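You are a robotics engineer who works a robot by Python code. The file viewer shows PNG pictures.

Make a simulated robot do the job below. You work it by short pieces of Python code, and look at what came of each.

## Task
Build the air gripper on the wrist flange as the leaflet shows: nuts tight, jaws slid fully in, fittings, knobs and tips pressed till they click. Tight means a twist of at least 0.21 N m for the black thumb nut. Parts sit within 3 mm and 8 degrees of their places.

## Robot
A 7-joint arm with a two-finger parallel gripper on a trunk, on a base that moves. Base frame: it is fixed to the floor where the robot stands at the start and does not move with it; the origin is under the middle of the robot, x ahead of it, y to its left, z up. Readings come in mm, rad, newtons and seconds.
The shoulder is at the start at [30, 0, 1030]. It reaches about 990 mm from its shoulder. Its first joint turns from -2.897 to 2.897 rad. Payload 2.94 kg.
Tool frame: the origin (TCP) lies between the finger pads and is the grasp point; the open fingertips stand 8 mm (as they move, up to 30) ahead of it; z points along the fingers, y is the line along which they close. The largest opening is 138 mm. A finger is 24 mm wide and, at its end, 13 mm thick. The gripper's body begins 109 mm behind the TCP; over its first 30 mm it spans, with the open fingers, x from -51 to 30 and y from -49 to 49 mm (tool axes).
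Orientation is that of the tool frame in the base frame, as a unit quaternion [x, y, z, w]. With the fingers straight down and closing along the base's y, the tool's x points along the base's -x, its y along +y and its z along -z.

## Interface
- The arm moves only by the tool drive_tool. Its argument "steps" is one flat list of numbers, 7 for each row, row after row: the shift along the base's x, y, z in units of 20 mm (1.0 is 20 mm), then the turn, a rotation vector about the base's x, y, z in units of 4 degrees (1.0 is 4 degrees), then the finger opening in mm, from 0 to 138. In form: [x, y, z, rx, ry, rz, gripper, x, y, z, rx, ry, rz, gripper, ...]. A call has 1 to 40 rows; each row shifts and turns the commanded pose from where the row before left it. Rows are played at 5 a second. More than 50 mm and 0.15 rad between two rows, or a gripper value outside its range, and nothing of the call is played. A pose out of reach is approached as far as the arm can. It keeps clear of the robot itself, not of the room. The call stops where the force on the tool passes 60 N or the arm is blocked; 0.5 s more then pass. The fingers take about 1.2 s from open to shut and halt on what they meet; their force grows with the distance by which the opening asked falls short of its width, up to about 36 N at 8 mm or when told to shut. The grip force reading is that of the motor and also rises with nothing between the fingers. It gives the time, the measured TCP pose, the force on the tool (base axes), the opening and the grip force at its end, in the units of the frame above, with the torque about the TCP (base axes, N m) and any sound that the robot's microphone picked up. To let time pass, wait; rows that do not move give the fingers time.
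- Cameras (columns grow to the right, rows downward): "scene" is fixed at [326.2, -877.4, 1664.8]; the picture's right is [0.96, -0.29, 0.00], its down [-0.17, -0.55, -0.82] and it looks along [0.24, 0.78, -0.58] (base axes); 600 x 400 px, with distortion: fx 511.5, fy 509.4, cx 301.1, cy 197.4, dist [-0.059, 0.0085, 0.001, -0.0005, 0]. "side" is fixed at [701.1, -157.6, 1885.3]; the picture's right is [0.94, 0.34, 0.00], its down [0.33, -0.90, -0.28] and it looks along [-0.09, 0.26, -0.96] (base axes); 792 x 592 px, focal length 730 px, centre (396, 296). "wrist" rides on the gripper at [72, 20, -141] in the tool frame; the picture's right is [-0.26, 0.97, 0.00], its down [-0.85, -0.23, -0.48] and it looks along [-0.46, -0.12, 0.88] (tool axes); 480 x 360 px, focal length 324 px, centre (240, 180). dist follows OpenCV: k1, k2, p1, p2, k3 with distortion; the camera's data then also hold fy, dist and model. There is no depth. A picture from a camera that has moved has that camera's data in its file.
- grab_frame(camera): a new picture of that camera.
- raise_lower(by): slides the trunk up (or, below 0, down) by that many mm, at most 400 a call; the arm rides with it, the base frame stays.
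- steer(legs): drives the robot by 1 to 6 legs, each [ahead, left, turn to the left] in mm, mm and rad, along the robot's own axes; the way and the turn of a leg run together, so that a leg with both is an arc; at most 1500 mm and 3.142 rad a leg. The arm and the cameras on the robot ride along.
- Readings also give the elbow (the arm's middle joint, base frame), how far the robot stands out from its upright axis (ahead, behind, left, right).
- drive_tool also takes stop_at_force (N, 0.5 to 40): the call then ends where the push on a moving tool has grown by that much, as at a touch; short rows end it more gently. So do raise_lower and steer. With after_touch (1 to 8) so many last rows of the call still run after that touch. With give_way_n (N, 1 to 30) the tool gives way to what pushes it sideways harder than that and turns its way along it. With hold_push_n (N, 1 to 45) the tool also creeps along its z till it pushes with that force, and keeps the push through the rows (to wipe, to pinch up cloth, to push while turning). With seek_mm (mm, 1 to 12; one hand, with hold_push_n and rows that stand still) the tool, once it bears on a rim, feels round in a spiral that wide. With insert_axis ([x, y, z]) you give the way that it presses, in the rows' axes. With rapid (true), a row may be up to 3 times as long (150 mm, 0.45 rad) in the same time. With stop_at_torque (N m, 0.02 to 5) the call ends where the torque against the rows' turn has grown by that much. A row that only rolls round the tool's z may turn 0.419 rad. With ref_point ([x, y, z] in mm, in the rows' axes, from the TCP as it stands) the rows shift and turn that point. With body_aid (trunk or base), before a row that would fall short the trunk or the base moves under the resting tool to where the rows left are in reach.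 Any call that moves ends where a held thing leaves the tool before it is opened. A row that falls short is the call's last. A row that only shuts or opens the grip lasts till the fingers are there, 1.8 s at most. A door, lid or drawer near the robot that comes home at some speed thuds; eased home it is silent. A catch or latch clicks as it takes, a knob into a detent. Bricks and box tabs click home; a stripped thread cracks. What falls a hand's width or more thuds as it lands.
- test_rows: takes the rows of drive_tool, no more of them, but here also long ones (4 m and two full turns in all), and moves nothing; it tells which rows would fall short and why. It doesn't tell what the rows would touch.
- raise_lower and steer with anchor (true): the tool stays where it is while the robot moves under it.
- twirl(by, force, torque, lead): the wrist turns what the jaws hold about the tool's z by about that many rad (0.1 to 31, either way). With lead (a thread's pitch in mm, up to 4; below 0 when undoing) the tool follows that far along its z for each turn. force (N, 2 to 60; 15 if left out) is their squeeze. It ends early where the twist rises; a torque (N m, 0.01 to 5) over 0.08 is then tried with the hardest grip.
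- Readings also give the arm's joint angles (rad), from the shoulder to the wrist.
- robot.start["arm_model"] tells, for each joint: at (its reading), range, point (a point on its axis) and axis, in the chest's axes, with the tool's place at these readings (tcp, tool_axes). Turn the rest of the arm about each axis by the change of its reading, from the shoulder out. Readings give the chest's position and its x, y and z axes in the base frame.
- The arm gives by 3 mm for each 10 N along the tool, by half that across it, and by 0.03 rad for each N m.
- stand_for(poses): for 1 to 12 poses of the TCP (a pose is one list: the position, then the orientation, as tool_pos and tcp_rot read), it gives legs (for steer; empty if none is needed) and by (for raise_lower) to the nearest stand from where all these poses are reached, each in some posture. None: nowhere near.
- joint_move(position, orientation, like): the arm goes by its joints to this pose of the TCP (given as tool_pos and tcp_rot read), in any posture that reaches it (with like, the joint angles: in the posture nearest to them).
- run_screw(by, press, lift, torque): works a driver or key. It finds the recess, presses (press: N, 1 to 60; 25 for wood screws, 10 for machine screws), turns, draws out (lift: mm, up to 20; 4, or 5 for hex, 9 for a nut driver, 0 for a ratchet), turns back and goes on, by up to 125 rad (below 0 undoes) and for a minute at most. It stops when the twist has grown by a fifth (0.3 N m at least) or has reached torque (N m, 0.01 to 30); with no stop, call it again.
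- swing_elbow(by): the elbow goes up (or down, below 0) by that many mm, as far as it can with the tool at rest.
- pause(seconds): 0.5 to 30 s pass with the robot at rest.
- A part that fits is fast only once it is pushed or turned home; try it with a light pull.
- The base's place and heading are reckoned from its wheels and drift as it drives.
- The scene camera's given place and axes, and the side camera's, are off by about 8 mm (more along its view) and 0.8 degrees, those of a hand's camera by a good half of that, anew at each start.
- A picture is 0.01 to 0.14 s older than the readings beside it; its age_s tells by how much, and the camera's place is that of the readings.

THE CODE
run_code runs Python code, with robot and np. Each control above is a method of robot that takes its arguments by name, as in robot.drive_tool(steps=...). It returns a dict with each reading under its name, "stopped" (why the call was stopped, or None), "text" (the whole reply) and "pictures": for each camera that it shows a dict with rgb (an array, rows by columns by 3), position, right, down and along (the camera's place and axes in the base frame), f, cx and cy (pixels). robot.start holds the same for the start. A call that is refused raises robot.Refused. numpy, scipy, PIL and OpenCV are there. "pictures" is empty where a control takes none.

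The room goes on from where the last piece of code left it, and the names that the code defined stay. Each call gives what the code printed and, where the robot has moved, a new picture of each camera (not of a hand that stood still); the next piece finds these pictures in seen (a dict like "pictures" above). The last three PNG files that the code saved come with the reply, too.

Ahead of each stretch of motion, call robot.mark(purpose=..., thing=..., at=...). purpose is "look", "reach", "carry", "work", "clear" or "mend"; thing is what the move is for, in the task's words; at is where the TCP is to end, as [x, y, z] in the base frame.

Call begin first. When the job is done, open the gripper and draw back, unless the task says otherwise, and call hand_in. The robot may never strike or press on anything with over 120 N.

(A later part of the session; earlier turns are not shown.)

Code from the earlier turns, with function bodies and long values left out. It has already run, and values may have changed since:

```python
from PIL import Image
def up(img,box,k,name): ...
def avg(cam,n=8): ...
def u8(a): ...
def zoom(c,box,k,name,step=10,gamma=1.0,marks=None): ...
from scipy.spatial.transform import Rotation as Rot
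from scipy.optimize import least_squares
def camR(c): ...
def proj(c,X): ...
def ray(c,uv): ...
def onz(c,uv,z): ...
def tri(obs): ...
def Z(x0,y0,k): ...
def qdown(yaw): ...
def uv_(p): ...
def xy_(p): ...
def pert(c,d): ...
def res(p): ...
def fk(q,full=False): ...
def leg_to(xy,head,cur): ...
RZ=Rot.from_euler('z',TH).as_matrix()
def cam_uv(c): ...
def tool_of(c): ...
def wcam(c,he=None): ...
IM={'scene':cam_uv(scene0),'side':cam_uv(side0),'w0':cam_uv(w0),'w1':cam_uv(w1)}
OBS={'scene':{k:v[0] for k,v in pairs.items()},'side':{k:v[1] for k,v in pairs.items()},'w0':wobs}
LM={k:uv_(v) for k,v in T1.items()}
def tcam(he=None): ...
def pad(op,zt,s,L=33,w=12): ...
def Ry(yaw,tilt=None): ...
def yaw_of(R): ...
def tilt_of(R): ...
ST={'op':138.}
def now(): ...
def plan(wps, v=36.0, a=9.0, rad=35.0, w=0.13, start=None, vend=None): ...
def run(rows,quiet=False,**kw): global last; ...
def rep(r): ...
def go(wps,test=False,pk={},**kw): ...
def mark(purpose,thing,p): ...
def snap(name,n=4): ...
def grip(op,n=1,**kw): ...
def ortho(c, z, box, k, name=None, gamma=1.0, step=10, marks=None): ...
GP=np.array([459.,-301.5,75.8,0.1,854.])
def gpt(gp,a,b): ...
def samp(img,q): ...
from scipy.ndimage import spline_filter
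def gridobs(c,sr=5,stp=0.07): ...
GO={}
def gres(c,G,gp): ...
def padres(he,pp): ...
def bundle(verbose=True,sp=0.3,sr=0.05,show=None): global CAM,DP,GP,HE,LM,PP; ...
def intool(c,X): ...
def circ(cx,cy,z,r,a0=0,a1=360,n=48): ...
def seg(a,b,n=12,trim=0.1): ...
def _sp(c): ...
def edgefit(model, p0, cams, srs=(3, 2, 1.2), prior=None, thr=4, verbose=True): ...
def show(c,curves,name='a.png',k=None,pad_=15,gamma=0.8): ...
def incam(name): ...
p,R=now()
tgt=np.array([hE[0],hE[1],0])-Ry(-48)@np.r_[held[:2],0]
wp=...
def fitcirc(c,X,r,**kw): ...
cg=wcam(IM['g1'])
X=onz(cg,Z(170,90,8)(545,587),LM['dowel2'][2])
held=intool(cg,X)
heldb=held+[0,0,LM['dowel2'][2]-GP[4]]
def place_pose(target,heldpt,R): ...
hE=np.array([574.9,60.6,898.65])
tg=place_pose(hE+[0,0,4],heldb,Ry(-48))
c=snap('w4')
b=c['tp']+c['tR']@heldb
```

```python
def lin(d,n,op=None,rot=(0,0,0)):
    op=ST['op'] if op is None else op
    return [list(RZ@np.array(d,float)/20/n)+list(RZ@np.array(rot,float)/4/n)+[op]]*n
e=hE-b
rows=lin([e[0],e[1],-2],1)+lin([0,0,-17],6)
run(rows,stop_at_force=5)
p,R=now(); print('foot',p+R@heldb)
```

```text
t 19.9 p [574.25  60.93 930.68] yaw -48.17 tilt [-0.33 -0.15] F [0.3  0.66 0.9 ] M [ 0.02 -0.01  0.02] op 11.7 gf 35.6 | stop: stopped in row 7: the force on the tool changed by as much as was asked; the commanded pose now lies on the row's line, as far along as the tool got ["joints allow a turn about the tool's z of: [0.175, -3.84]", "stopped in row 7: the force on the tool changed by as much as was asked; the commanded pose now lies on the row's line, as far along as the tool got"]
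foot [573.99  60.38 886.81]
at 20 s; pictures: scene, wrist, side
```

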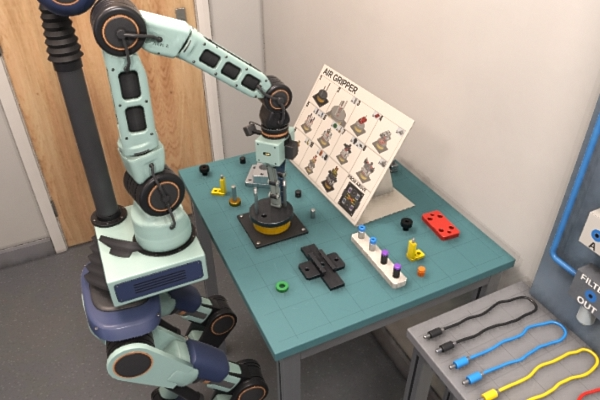

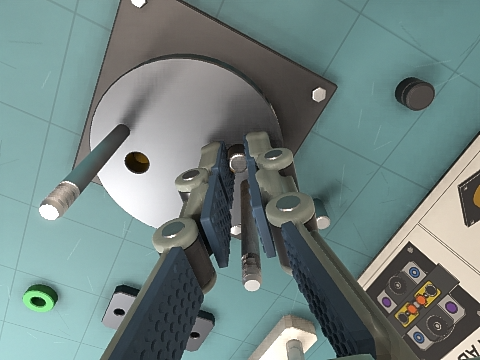

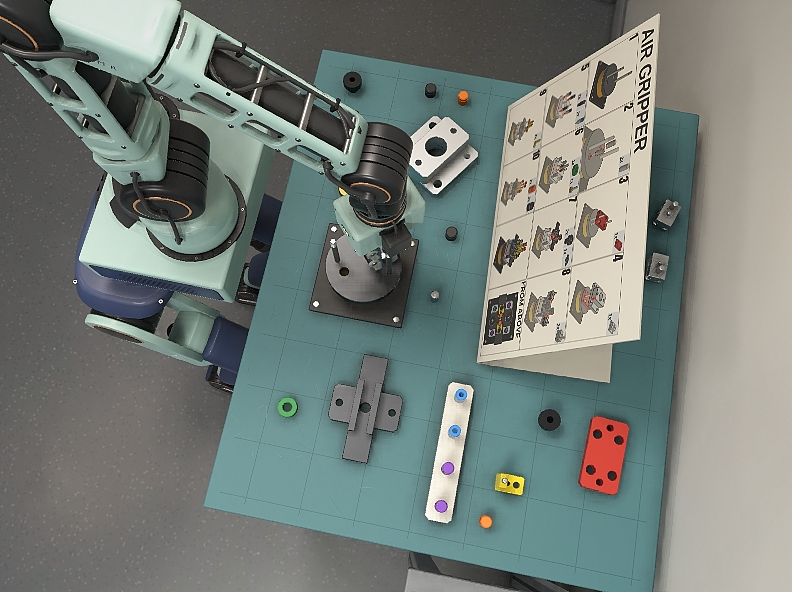

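```python
p,R=now(); d1=LM['dowel1']
mark('clear','dowel pin',(p[0],p[1],1020))
grip(26,quiet=True)
mark('reach','second dowel pin',(d1[0],d1[1],893))
wp=[((p[0],p[1],1030),Ry(-48),26),((d1[0],d1[1],1025),Ry(20),30),((d1[0],d1[1],925),Ry(40),30)]
go(wp,pk=dict(rad=18))
c=snap('w5')
show(c,[circ(*d1,5.6),circ(d1[0],d1[1],GP[4],5.6)],'a.png',pad_=40)
```

```text
t 24.6 p [656.98  30.28 923.19] yaw 40.02 tilt [-0.29 -0.12] F [-1.16  0.38 -0.1 ] M [-0.01  0.03 -0.01] op 29.5 gf 0.0 | stop: None ["joints allow a turn about the tool's z of: [4.014, -2.094]"]
at 25 s; pictures: scene, wrist, side, a.png
```

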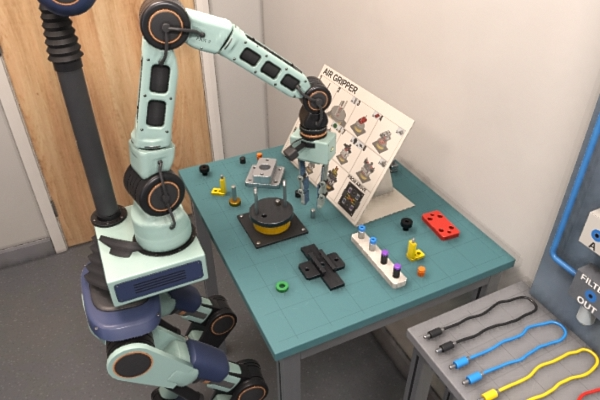

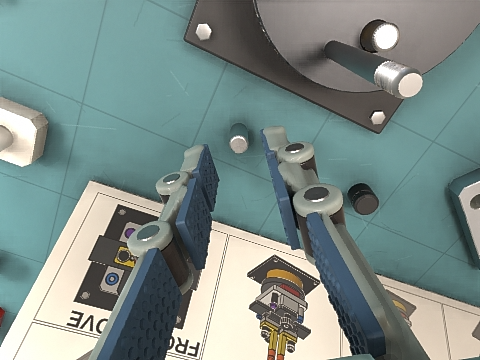

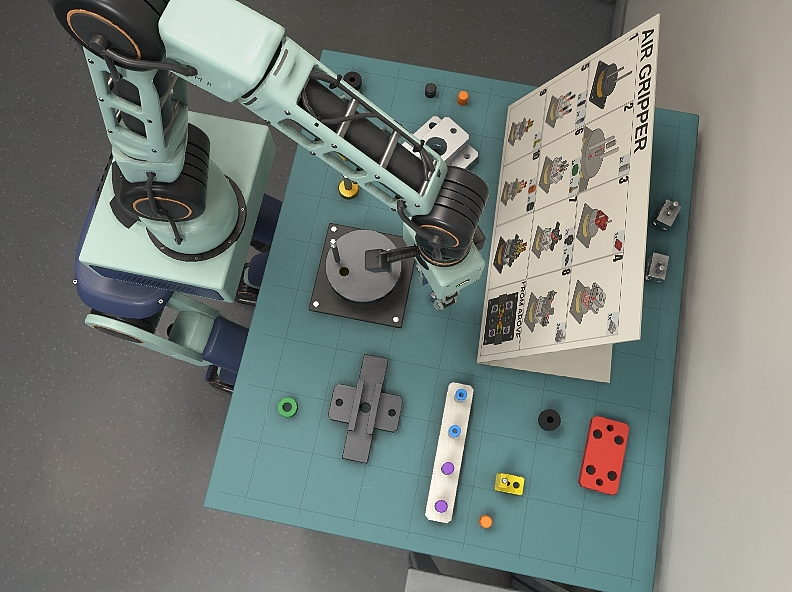

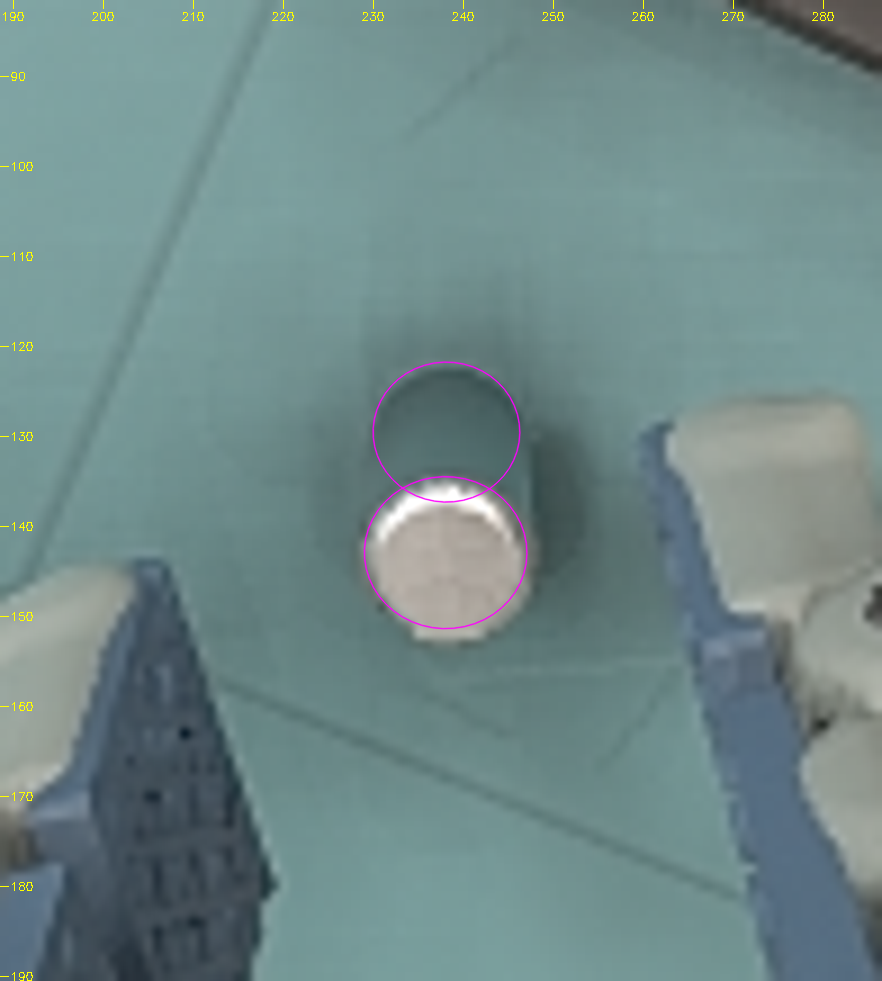

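```python
GO['w5']=gridobs(c,4); GO['w4']=gridobs(wcam(IM['w4']),4)
OBS['w5']={'dowel1':(238.4,144.6)}
X,_=fitcirc(wcam(IM['w4']),LM['holeW'],7); OBS['w4']={'holeW':proj(wcam(IM['w4']),X)}
bundle()
a=zoom(c,(230,240,340,360),9,None); Image.fromarray(a[::-1,::-1]).save('b.png')
d1=LM['dowel1']; print(d1)
go([((d1[0],d1[1],893),Ry(40),24)],quiet=True); grip(0)
c=snap('g2'); X=onz(c,(237.6,162.9),d1[2]); 
top=edgefit(lambda p,ci:[circ(p[0],p[1],d1[2]-.7,5.8,0,360)],[X[0],X[1]],[c])
held=intool(c,[top[0],top[1],d1[2]]); heldb=intool(c,[top[0],top[1],GP[4]]); print(held,heldb)
show(c,[circ(top[0],top[1],d1[2]-.7,5.8),circ(top[0],top[1],GP[4],5.8)],'c.png')
hW=LM['holeW']; tg=place_pose(hW,heldb,Ry(130)); p,R=now()
mark('carry','second dowel pin',(tg[0],tg[1],931))
wp=[((p[0],p[1],1040),Ry(70),0),((tg[0],tg[1],1045),Ry(130),0),((tg[0],tg[1],1022),Ry(130),0)]
go(wp,test=True)
go(wp,pk=dict(rad=30)); print(tg,last['joint angles'])
c=snap('w6')
show(c,[circ(*hW,7),circ(*LM['holeE'],7),LM['studEtop'],LM['studWtop']],'a.png',pad_=40)
```

```text
fit [525.05  30.04   7.04] n [48] med res px 0.09
rms 0.32 HE [-0.11 -1.02  2.6  -0.46  0.14 -0.11] +- [0.27 0.19 1.55 0.03 0.03 0.06]
GP [ 457.65 -300.66   76.14    0.26  849.32] PP [11.37 32.73  7.09 28.46  0.7 ] pad rms 1.2935258256324584
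w0 [-8.17 -0.8  -0.11 -0.01  0.05 -0.21] grid (235, 0.04)
w1 [-0.32  0.2  -0.14  0.03  0.01 -0.03] grid (516, 0.05)
w2 [-0.16  0.03  0.35 -0.03 -0.06  0.02] grid (109, 0.03)
g1 [ 0.22 -0.22  0.02 -0.02 -0.01  0.02] grid (99, 0.01)
w3 [ 0.1  -0.12 -0.46 -0.03  0.01 -0.04] grid (340, 0.06)
w4 [-0.17  0.3   0.3  -0.02  0.   -0.01] grid (262, 0.09)
w5 [ 0.39 -0.14 -0.05 -0.04  0.03  0.06] grid (145, 0.15)
[658.6   30.4  874.34]
t 26.5 p [658.26  29.38 892.21] yaw 40.14 tilt [0.28 0.21] F [-0.76  0.32 -0.6 ] M [-0.02  0.   -0.02] op 12.0 gf 35.3 | stop: None ['mean force: [-0.24, -0.2, -0.11]', "joints allow a turn about the tool's z of: [4.887, -2.094]"]
fit [657.98  29.21] n [46] med res px 0.35
[ 0.33 -0.06 17.87] [ 0.33 -0.21 42.88]
17 every row is in reach
t 30.4 p [ 524.48   32.   1024.43] yaw 129.99 tilt [-0.03  0.13] F [ 0.4   0.65 -0.6 ] M [ 0.01  0.05 -0.02] op 12.0 gf 35.7 | stop: None ["joints allow a turn about the tool's z of: [1.396, -1.92]"]
[524.3   30.41 941.93] [-0.34, -0.414, -0.393, 2.276, -0.161, 1.257, -2.243]
at 30 s; pictures: scene, wrist, side, b.png, c.png, a.png
```

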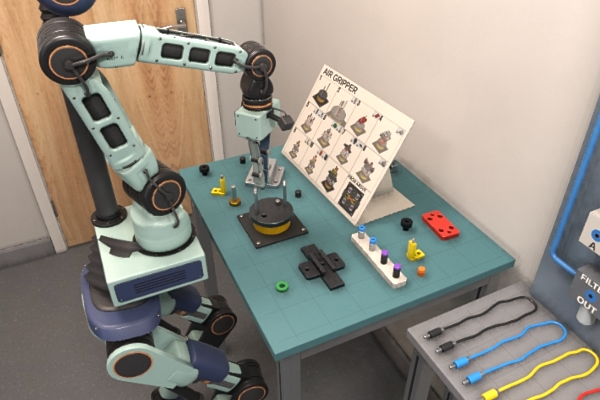

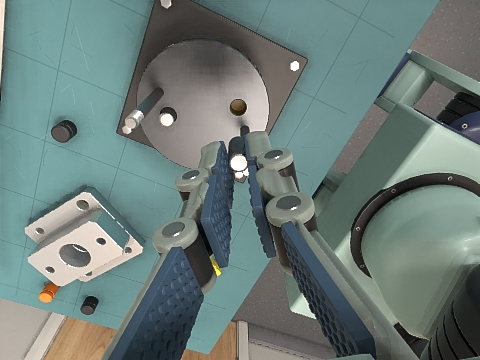

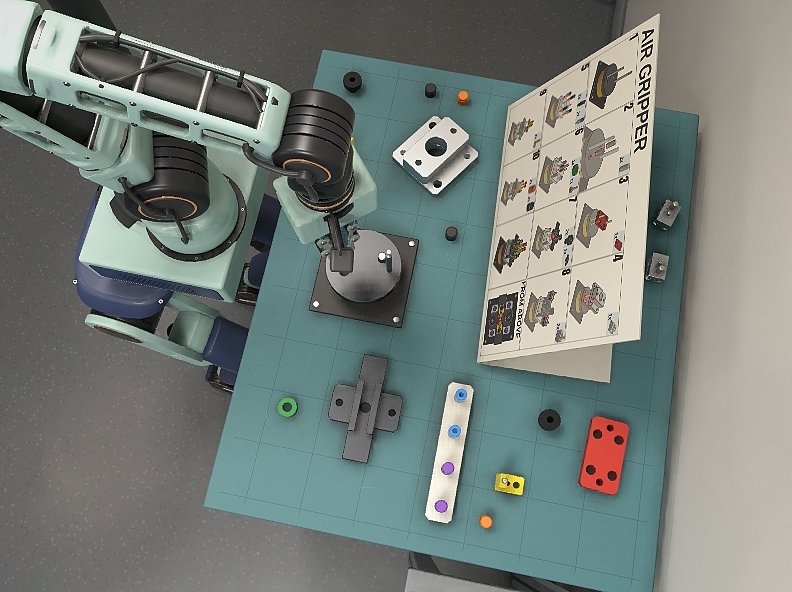

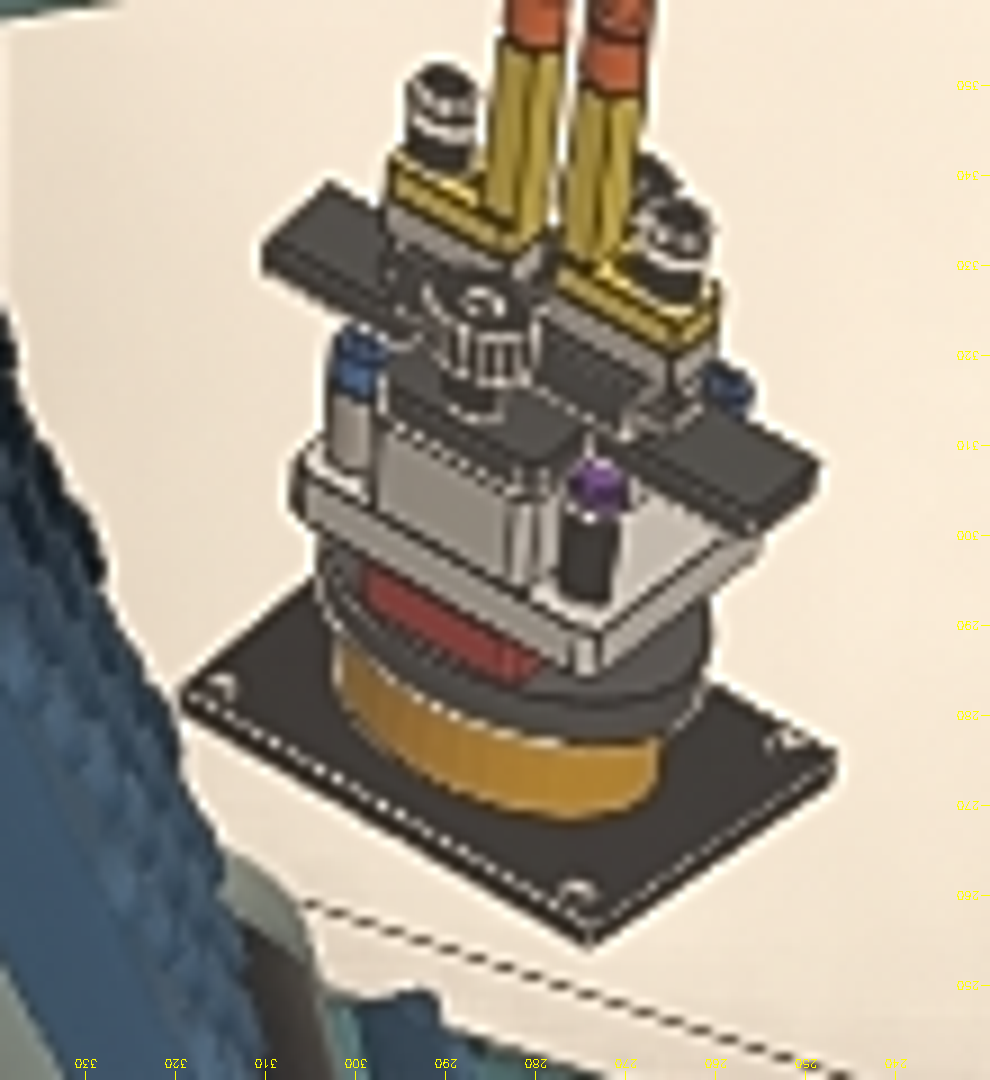

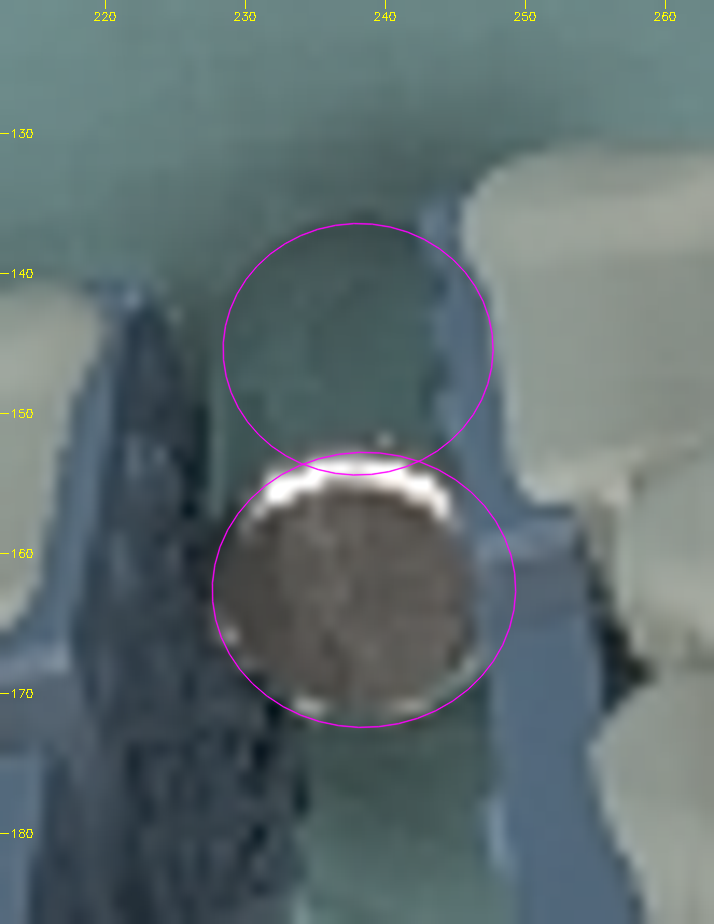

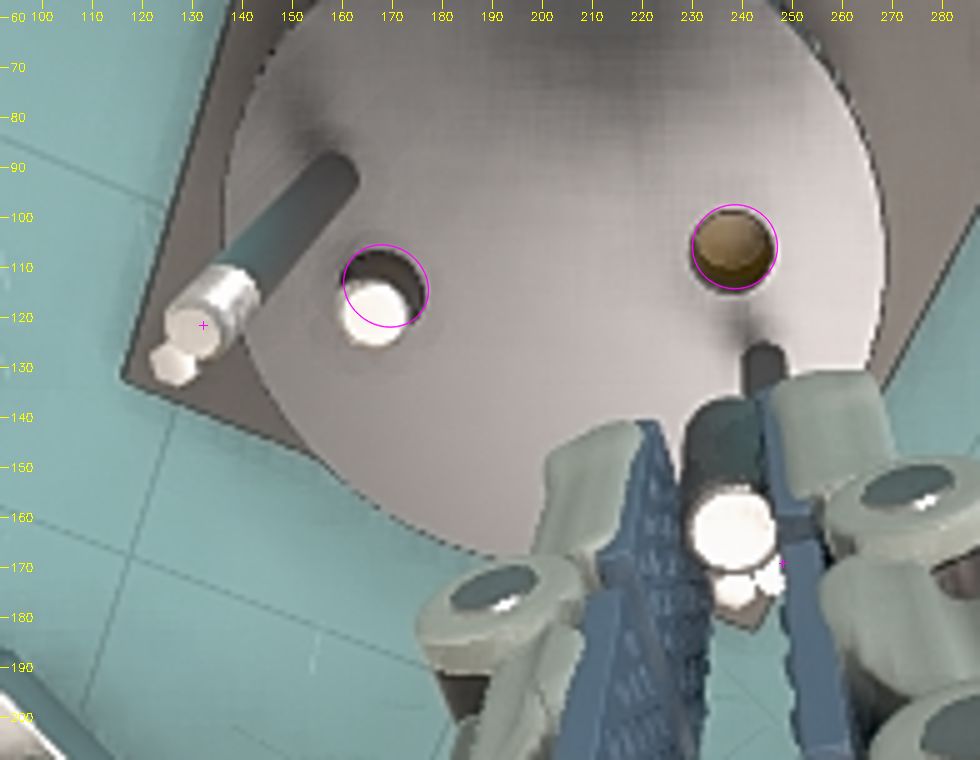

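```python
GO['w6']=gridobs(c,4)
X,_=fitcirc(c,LM['holeW'],7); OBS['w6']={'holeW':proj(c,X)}
OBS['w3']['studWtop']=(125.9,118.3); OBS['w6']['studEtop']=(130.1,123.0)
zoom(wcam(IM['w5']),(380,55,440,110),12,'b.png'); zoom(c,(110,100,150,140),14,'c.png')
bundle()
c=wcam(IM['w6']); hW,_=fitcirc(c,LM['holeW'],7); print(hW,LM['holeW'])
cg=wcam(IM['g2']); X=onz(cg,(237.9,162.9),LM['dowel1'][2]); heldb=intool(cg,[X[0],X[1],GP[4]]); print(heldb)
tg=place_pose(hW+[0,0,4],heldb,Ry(130))
go([(tg,Ry(130),0)],pk=dict(v=24,a=6))
c=snap('w7'); b=c['tp']+c['tR']@heldb; print('foot',b)
hW2=edgefit(lambda p,ci:[circ(p[0],p[1],hW[2],7.05,-120,-15)],hW[:2],[c],prior=[1,1]); print(hW2)
show(c,[circ(*hW,7),circ(*b,5.85)],'a.png',pad_=30)
```

```text
fit [524.75  31.38   7.12] n [48] med res px 0.08
rms 0.33 HE [ 0.05 -0.75  2.31 -0.44  0.13 -0.08] +- [0.19 0.18 1.5  0.03 0.03 0.06]
GP [ 457.62 -300.42   76.16    0.24  849.64] PP [11.39 32.85  7.15 28.66  0.82] pad rms 1.2976955680204598
w0 [-8.17 -0.63 -0.04 -0.01  0.04 -0.2 ] grid (235, 0.04)
w1 [-0.17  0.23 -0.04  0.05  0.   -0.01] grid (516, 0.05)
w2 [-0.22  0.06  0.45 -0.02 -0.06  0.03] grid (109, 0.03)
g1 [ 0.16 -0.19  0.09 -0.01 -0.02  0.03] grid (99, 0.02)
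w3 [ 0.16 -0.08 -0.37 -0.02 -0.   -0.03] grid (340, 0.07)
w4 [-0.11  0.33  0.37 -0.   -0.01 -0.  ] grid (262, 0.09)
w5 [ 0.72 -0.01 -0.   -0.02  0.04  0.08] grid (145, 0.15)
w6 [-0.16 -0.34 -0.67  0.02 -0.04 -0.04] grid (202, 0.1)
fit [524.76  31.14   7.11] n [48] med res px 0.01
[524.76  31.14 899.47] [524.81  30.65 899.47]
[ 0.83 -0.27 42.56]
t 32.1 p [524.25  30.37 945.19] yaw 129.94 tilt [-0.08 -0.02] F [-0.9   0.04  0.6 ] M [ 0.01  0.05 -0.03] op 12.0 gf 35.4 | stop: None ["joints allow a turn about the tool's z of: [1.222, -1.92]"]
foot [525.01  29.85 902.63]
fit [523.87  31.41] n [45] med res px 0.12
[523.87  31.41]
at 32 s; pictures: scene, wrist, side, b.png, c.png, a.png
```

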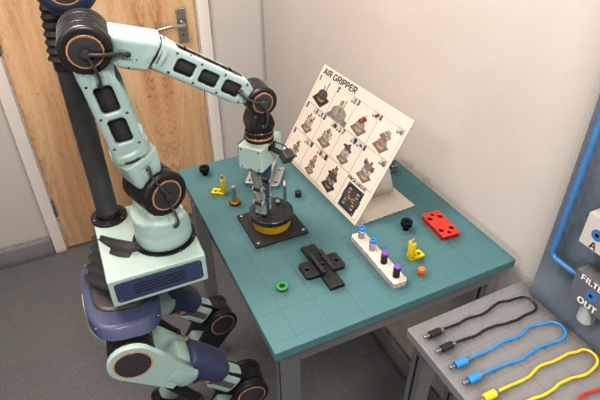

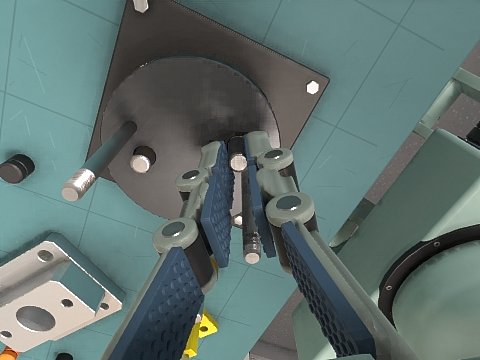

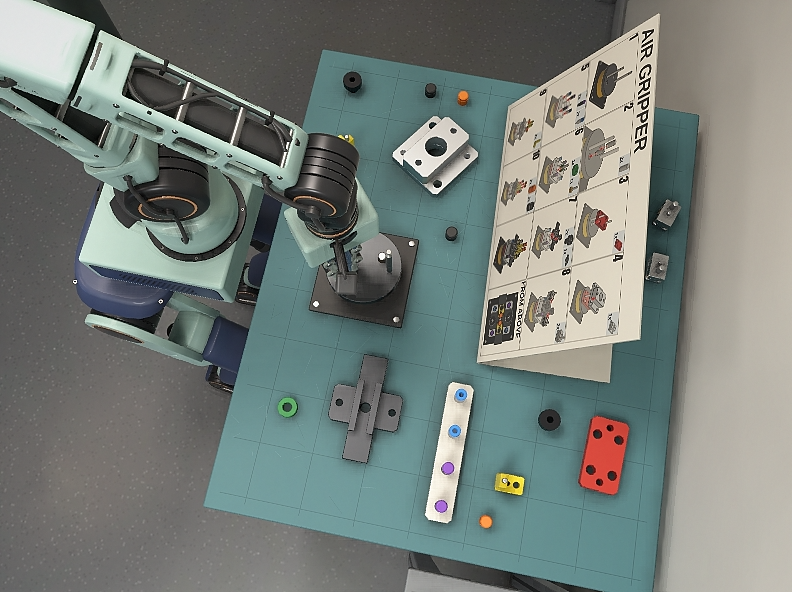

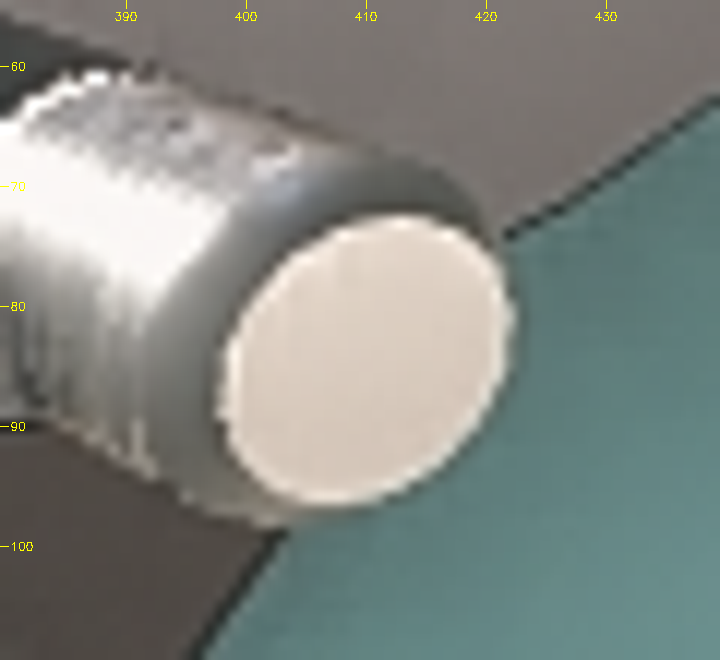

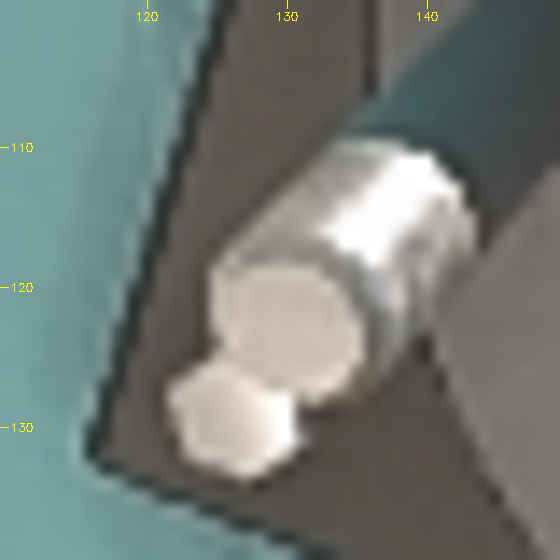

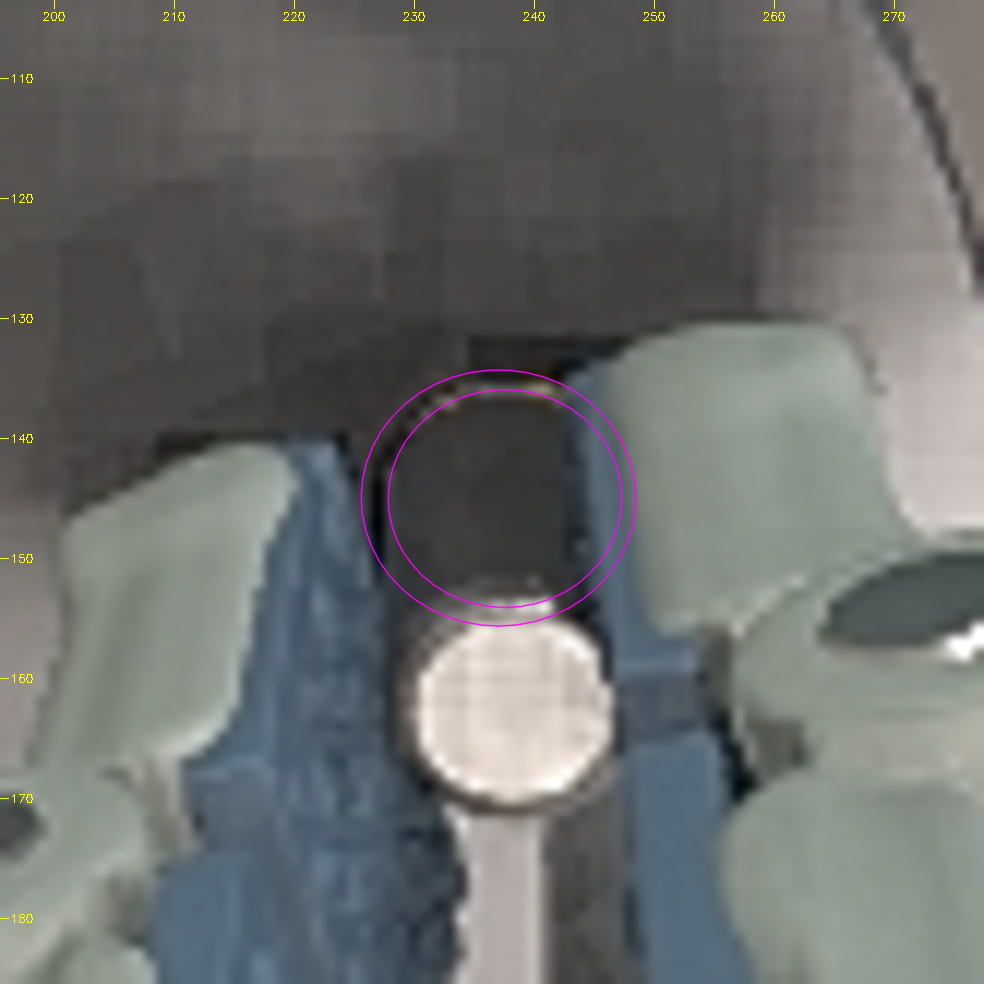

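```python
OBS['w5']['studEtop']=(409.9,84.5)
e=np.array([524.8,31.0,0])-b
run(lin([e[0],e[1],-1.5],1)+lin([0,0,-17],6),stop_at_force=5)
p,R=now(); print('foot',p+R@heldb)
```

```text
t 33.3 p [523.73  30.87 941.14] yaw 129.95 tilt [-0.04 -0.03] F [-0.33 -0.15  0.4 ] M [-0.01  0.01 -0.03] op 12.0 gf 35.8 | stop: stopped in row 3: the force on the tool changed by as much as was asked; the commanded pose now lies on the row's line, as far along as the tool got ["joints allow a turn about the tool's z of: [1.396, -1.92]", "stopped in row 3: the force on the tool changed by as much as was asked; the commanded pose now lies on the row's line, as far along as the tool got"]
foot [524.5   30.38 898.57]
at 33 s; pictures: scene, wrist, side
```

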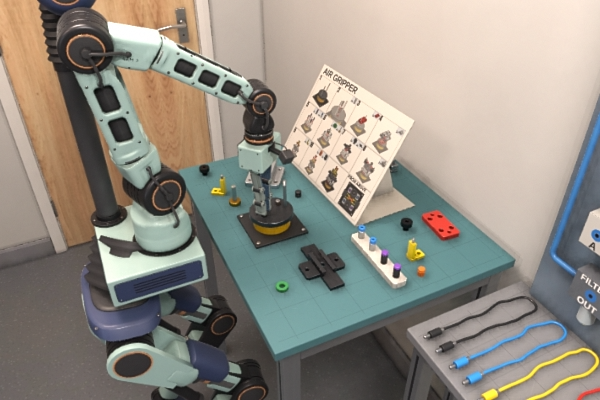

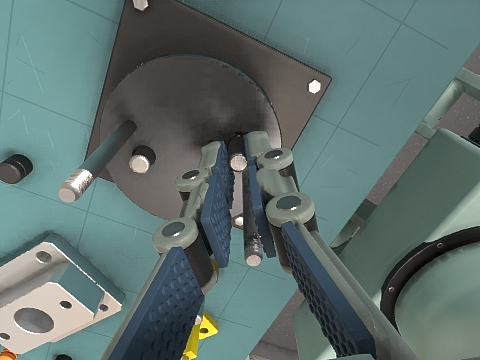

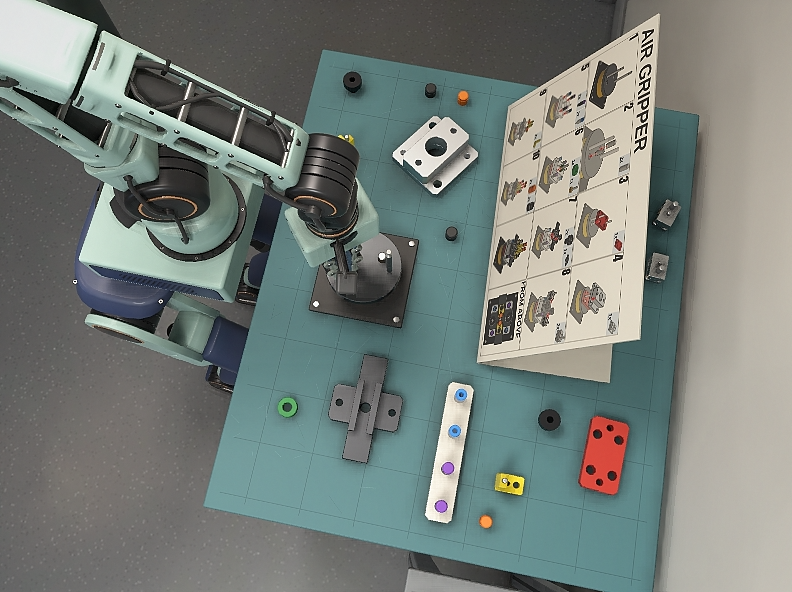

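```python
c=snap('w8',10); b=c['tp']+c['tR']@heldb
fc=(LM['holeW']+LM['holeE'])/2; print(fc)
for nm in('w3','w4','w6','w7','w8'):
    cc=wcam(IM[nm]); pp=edgefit(lambda p,ci:[circ(p[0],p[1],fc[2],p[2],n=120)],[fc[0],fc[1],55],[cc],srs=(4,2,1.2))
cc=dict(c); cc['rgb']=np.clip((c['rgb']-15)*3,0,255)
zoom(cc,(215,120,260,180),16,'a.png',step=5)
show(c,[circ(pp[0],pp[1],fc[2],pp[2],n=120),circ(*b,5.85),circ(*hW,7.05)],'b.png')
```

```text
[549.75  45.79 899.43]
fit [549.65  45.91  54.25] n [113] med res px 0.10
fit [549.81  45.63  54.08] n [102] med res px 0.10
fit [549.82  46.11  54.28] n [109] med res px 0.19
fit [548.88  46.2   55.05] n [104] med res px 0.28
fit [548.2   44.87  54.51] n [102] med res px 0.34
at 33 s; pictures: a.png, b.png
```

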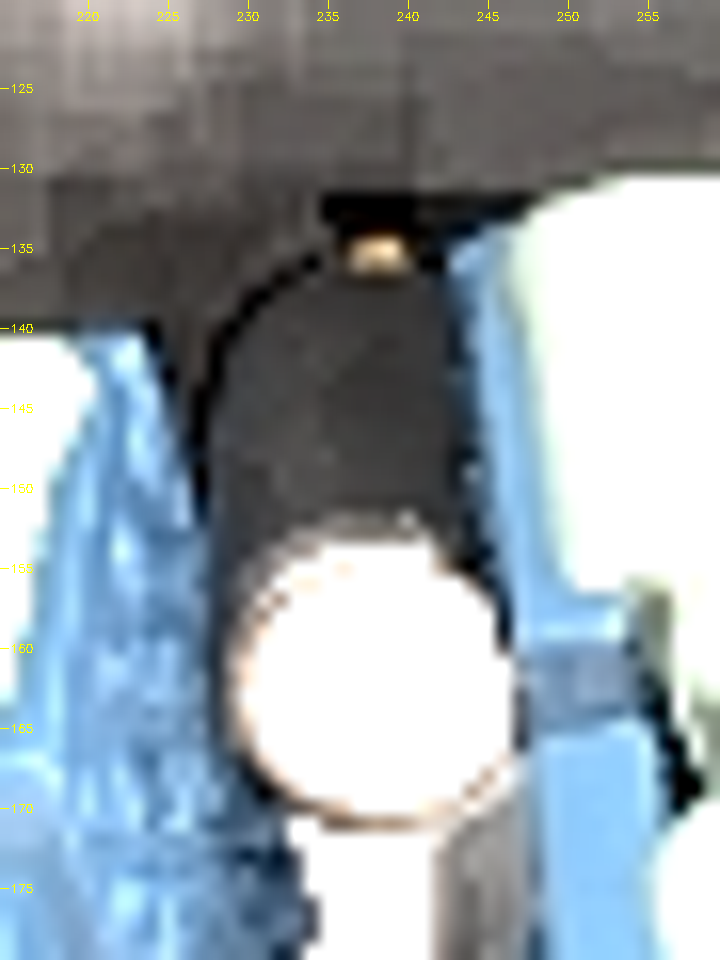

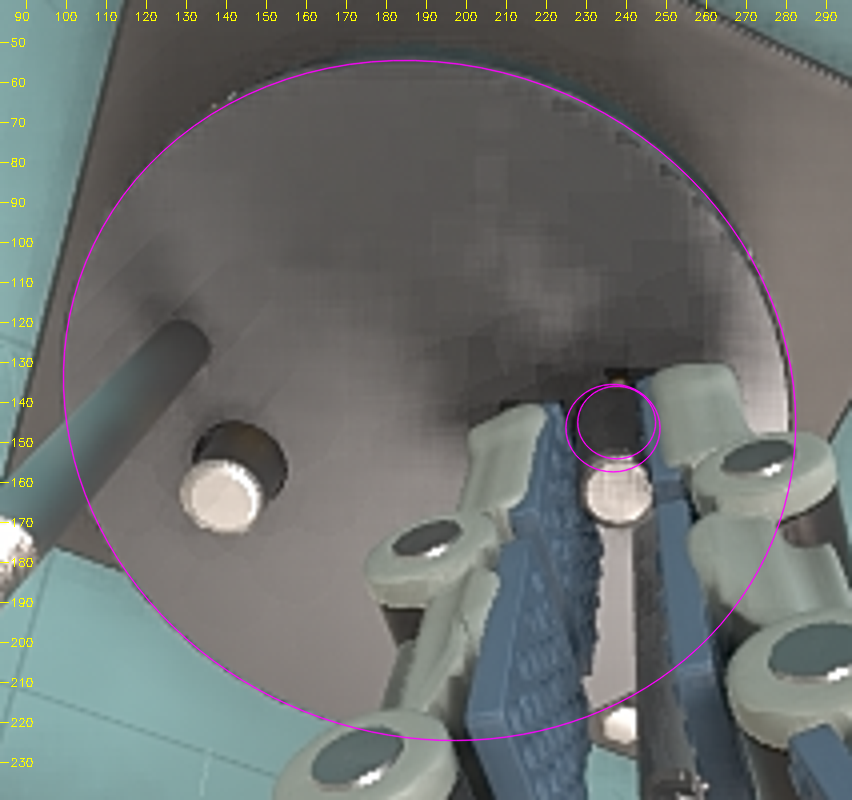

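```python
def refine(c,pts=(),sp=0.7,sr=0.06,verbose=True):
    G=gridobs(c,4)
    def f(d):
        cc=pert(c,d); rr=[d/np.array([sp]*3+[sr]*3)]
        if len(G): rr.append(gres(cc,G,GP)/0.4)
        for X,uv in pts: rr.append((proj(cc,X)-uv)/0.3)
        return np.concatenate(rr)
    o=least_squares(f,np.zeros(6),loss='soft_l1'); d=o.x; cc=pert(c,d); Rd=Rot.from_rotvec(np.radians(d[3:])).as_matrix()
    cc['tR']=Rd@c['tR']; cc['tp']=cc['position']+Rd@(c['tp']-c['position']); cc['dp']=cc['tp']-c['tp']
    if verbose: print('refine',d,'tcp shift',cc['dp'],'n',len(G),'res %.2f'%(np.median(np.abs(gres(cc,G,GP))) if len(G) else -1))
    return cc
for nm in ('w3','w4','w5','g2','w6','w7','w8'):
    cc=refine(wcam(IM[nm]))
print('foot',cc['tp']+cc['tR']@heldb,LM['holeW'])
```

```text
refine [ 0.16 -0.03 -0.41 -0.02 -0.   -0.04] tcp shift [ 0.13 -0.11 -0.38] n 346 res 0.07
refine [-0.14  0.34  0.38 -0.   -0.01 -0.  ] tcp shift [-0.12  0.32  0.39] n 260 res 0.09
refine [ 0.87 -0.    0.05 -0.02  0.07  0.08] tcp shift [ 0.66  0.04 -0.04] n 143 res 0.13
refine [ 1.    1.05  1.39  0.05  0.03 -0.  ] tcp shift [0.93 1.17 1.38] n 125 res 0.12
refine [-0.26 -0.43 -0.77  0.04 -0.05 -0.04] tcp shift [-0.08 -0.32 -0.76] n 206 res 0.09
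refine [ 0.27 -0.07 -0.67 -0.04 -0.09 -0.05] tcp shift [ 0.54 -0.14 -0.77] n 124 res 0.11
refine [ 0.65  0.73  0.47 -0.05 -0.09 -0.07] tcp shift [0.95 0.63 0.35] n 118 res 0.11
foot [525.52  30.97 898.93] [524.81  30.65 899.47]
at 33 s; pictures: none, as the robot has not moved
```

```python
cg=refine(wcam(IM['g2'])); X=onz(cg,(237.9,162.9),GP[4]+25); heldb=intool(cg,[X[0],X[1],GP[4]]); print(heldb)
b=cc['tp']+cc['tR']@heldb; e=LM['holeW']-b; print(b,e)
run(lin([e[0],e[1],0.3],1)+lin([0,0,-14],5),stop_at_force=8)
c=refine(snap('w9')); print('foot',c['tp']+c['tR']@heldb)
```

```text
refine [ 1.    1.05  1.39  0.05  0.03 -0.  ] tcp shift [0.93 1.17 1.38] n 125 res 0.12
[ 0.18 -0.47 43.95]
[525.25  31.6  897.55] [-0.44 -0.94  1.92]
t 34.8 p [525.42  29.4  930.09] yaw 129.92 tilt [-0.   -0.02] F [-1.59  2.16  5.5 ] M [0.02 0.1  0.  ] op 12.0 gf 35.9 | stop: None ["joints allow a turn about the tool's z of: [1.222, -1.92]"]
refine [-0.91  1.35 -0.85 -0.01  0.01 -0.04] tcp shift [-0.88  1.34 -0.87] n 116 res 0.11
foot [525.02  30.89 885.27]
at 35 s; pictures: scene, wrist, side
```

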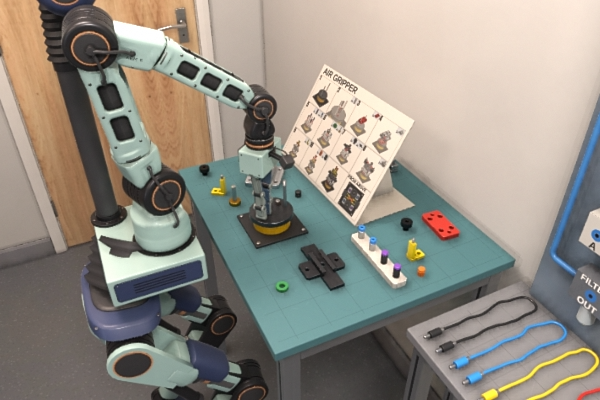

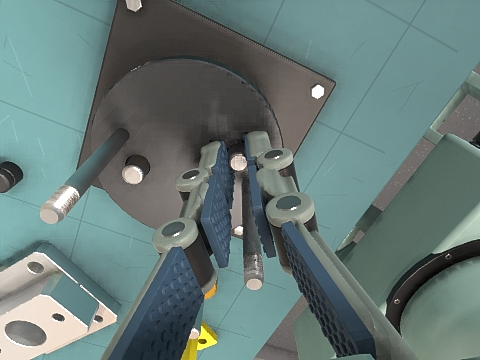

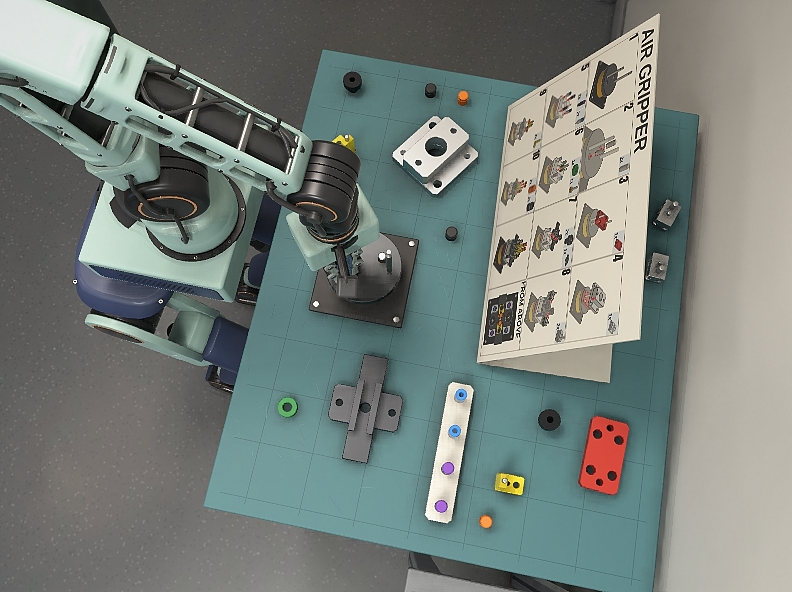

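```python
for nm in ('g2','w7','w8','w9'): GO[nm]=gridobs(wcam(IM[nm]),4)
bundle(sp=0.7,sr=0.05)
for k in ('holeW','holeE','studWtop','studEtop','redN','redS','redNW','redSE'): print(k,LM[k])
def xf(P,x,y,yaw,z=0):
    t=np.radians(yaw); P=np.asarray(P,float); return np.stack([x+P[...,0]*np.cos(t)-P[...,1]*np.sin(t),y+P[...,0]*np.sin(t)+P[...,1]*np.cos(t),P[...,2]+z],-1)
def rect(a,b,z,ch=5,n=12): return [seg((a,-b+ch,z),(a,b-ch,z),n),seg((-a,-b+ch,z),(-a,b-ch,z),n),seg((-a+ch,b,z),(a-ch,b,z),n),seg((-a+ch,-b,z),(a-ch,-b,z),n)]
def redm(p,ci=0):
    x,y,yaw,z,a,b,r1,r2=p
    cs=rect(a,b,-.5)+[circ(s*38,0,0,r1,n=20) for s in(1,-1)]+[circ(s*25,t*15,0,r2,n=20) for s in(1,-1) for t in(1,-1)]
    return [xf(q,x,y,yaw,z) for q in cs]
m=(LM['redN']+LM['redS'])/2; d=LM['redN']-LM['redS']
red=edgefit(redm,[m[0],m[1],np.degrees(np.arctan2(d[1],d[0])),m[2],50,28,5,7],[CAM['side'],CAM['w1']])
show(CAM['side'],redm(red),'a.png')
def tipz(op): return 29.8-(104-np.sqrt(104**2-(op/2-5)**2))
```

```text
rms 0.35 HE [-0.28 -0.87  2.67 -0.45  0.16 -0.06] +- [0.24 0.19 1.54 0.02 0.02 0.08]
GP [ 457.55 -300.6    76.12    0.23  849.36] PP [11.36 32.71  7.08 28.41  0.65] pad rms 1.2748294647791731
w0 [-8.33 -0.66 -0.02 -0.01  0.03 -0.18] grid (235, 0.04)
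w1 [-0.5   0.25 -0.11  0.03 -0.02 -0.  ] grid (516, 0.06)
w2 [-0.35  0.11  0.57 -0.03 -0.06  0.05] grid (109, 0.03)
g1 [ 0.05 -0.15  0.2  -0.01 -0.01  0.05] grid (99, 0.02)
w3 [ 0.08 -0.14 -0.43 -0.04 -0.01 -0.02] grid (340, 0.06)
w4 [-0.24  0.27  0.37 -0.02 -0.02  0.01] grid (262, 0.08)
w5 [ 0.51 -0.37  0.08 -0.02  0.06  0.09] grid (145, 0.14)
g2 [0.62 0.66 1.43 0.05 0.02 0.01] grid (125, 0.13)
w6 [-0.32 -1.05 -0.81  0.06 -0.05 -0.03] grid (202, 0.09)
w7 [ 0.38 -0.66 -0.67 -0.03 -0.06 -0.03] grid (124, 0.1)
w8 [ 0.77  0.13  0.46 -0.04 -0.06 -0.05] grid (118, 0.1)
w9 [-0.9   0.74 -0.83  0.    0.01 -0.02] grid (116, 0.12)
holeW [524.77  30.31 899.17]
holeE [574.63  60.58 899.1 ]
studWtop [511.45  45.16 977.87]
studEtop [587.64  45.83 977.27]
redN [ 933.62 -107.67  862.54]
redS [ 928.5  -183.5   862.58]
redNW [ 917.54 -119.69  862.89]
redSE [ 944.04 -171.62  863.73]
fit [ 931.12 -145.66   86.09  862.93   49.75   25.86    4.57    6.38] n [168, 167] med res px 0.11
at 35 s; pictures: a.png
```

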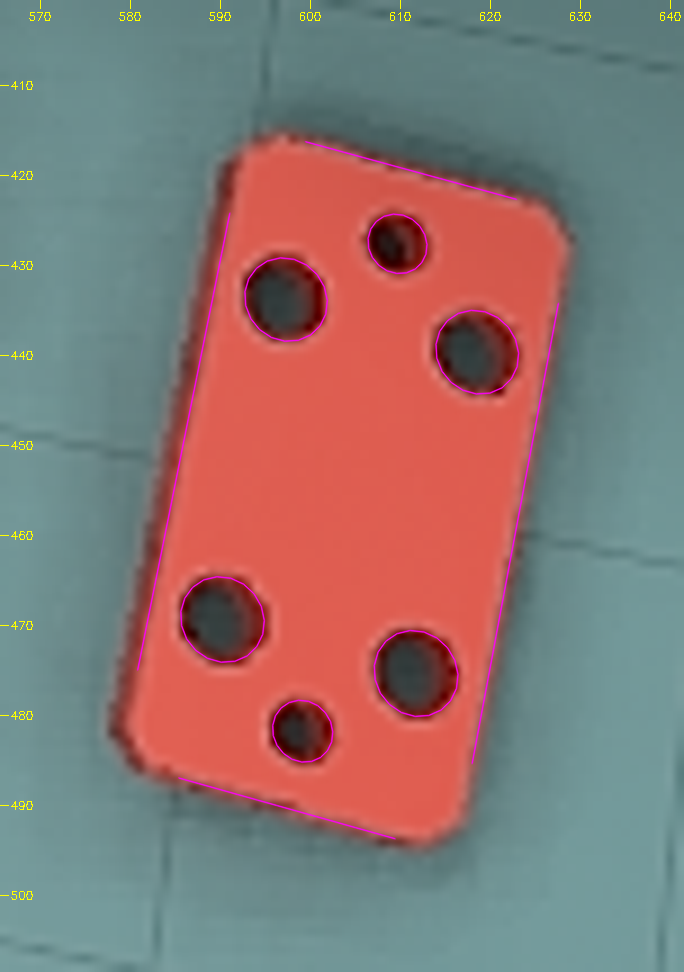

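```python
def look(name,n=4,pts=(),verbose=True):
    global CUR
    c=refine(snap(name,n),pts,verbose=verbose); CUR=(c['tp'].copy(),c['tR'].copy()); RC[name]=c; return c
RC={}
def go(wps,test=False,pk={},**kw):
    global CUR
    rows,path=plan(wps,start=CUR,**pk)
    if test:
        print(len(rows),robot.test_rows(steps=[float(x) for x in rows[:40].ravel()])['text']); return
    r=run(rows,**kw)
    Rl=[w[1] for w in wps if w[1] is not None]
    CUR=(np.array(wps[-1][0],float),Rl[-1] if Rl else CUR[1]) if not r['stopped'] else now()
    return r
c=look('w9'); p=c['tp']
Rr=Ry(red[2])
wp=[((p[0],p[1],1035),Ry(130),26),((600,-60,1035),Ry(115),26),((700,-150,1020),Ry(100),72),((red[0],red[1],960),Rr,72),((red[0],red[1],915),Rr,72)]
go(wp,test=True)
```

```text
refine [-0.89  0.75 -0.82 -0.    0.01 -0.02] tcp shift [-0.9   0.76 -0.82] n 116 res 0.11
22 every row is in reach
at 35 s; pictures: scene, wrist, side
```

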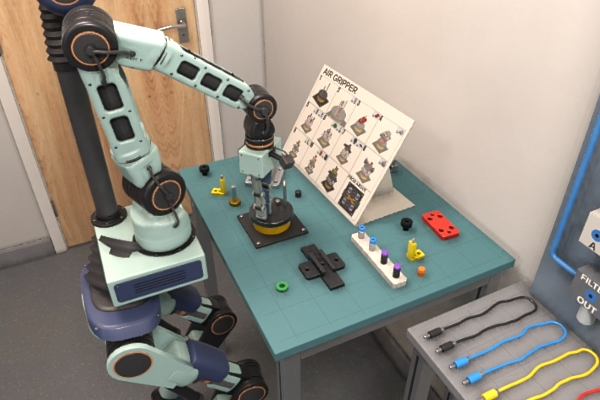

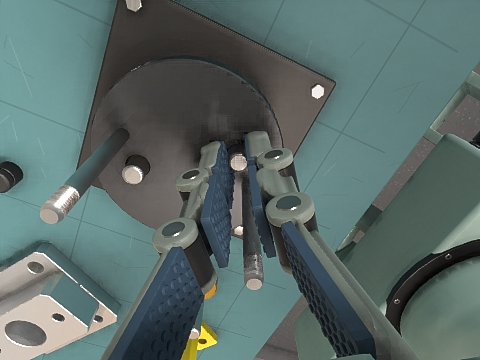

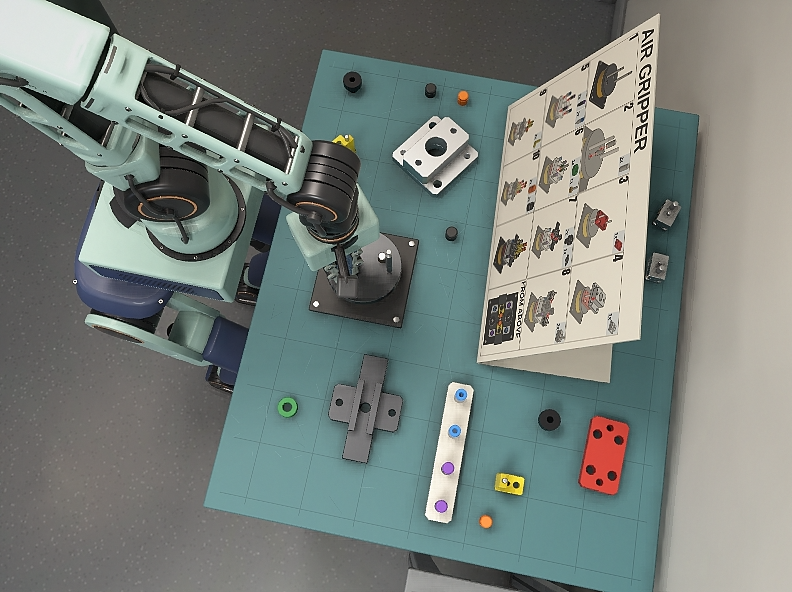

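```python
mark('clear','second dowel pin',(p[0],p[1],1035))
grip(26,quiet=True)
mark('reach','red adapter plate',(red[0],red[1],880))
go(wp,pk=dict(rad=25),stop_at_force=None) if False else go(wp,pk=dict(rad=25))
print(last['joint angles'],uv_(last['elbow']),last['chest position'])
c=look('r1')
red1=edgefit(lambda p,ci:redm(np.r_[p[:3],red[3],p[3:]]),np.r_[red[:3],red[4:]],[c]); 
show(c,redm(np.r_[red1[:3],red[3],red1[3:]]),'a.png')
```

```text
t 40.6 p [ 930.6  -147.57  914.33] yaw 86.32 tilt [-0.15 -0.25] F [-0.37  0.26 -1.2 ] M [-0.02 -0.01  0.01] op 71.6 gf 0.0 | stop: None ["joints allow a turn about the tool's z of: [5.061, -1.047]"]
[0.173, 1.089, -0.564, 0.6, 0.494, 1.524, -1.99] [ 609.17    4.15 1166.4 ] [242.2, 115.4, 1029.8]
refine [-0.92  0.04 -0.   -0.03 -0.07 -0.09] tcp shift [-0.65 -0.07 -0.01] n 139 res 0.14
fit [ 931.07 -145.78   86.14   49.85   25.79    4.77    6.47] n [166] med res px 0.19
at 41 s; pictures: scene, wrist, side, a.png
```

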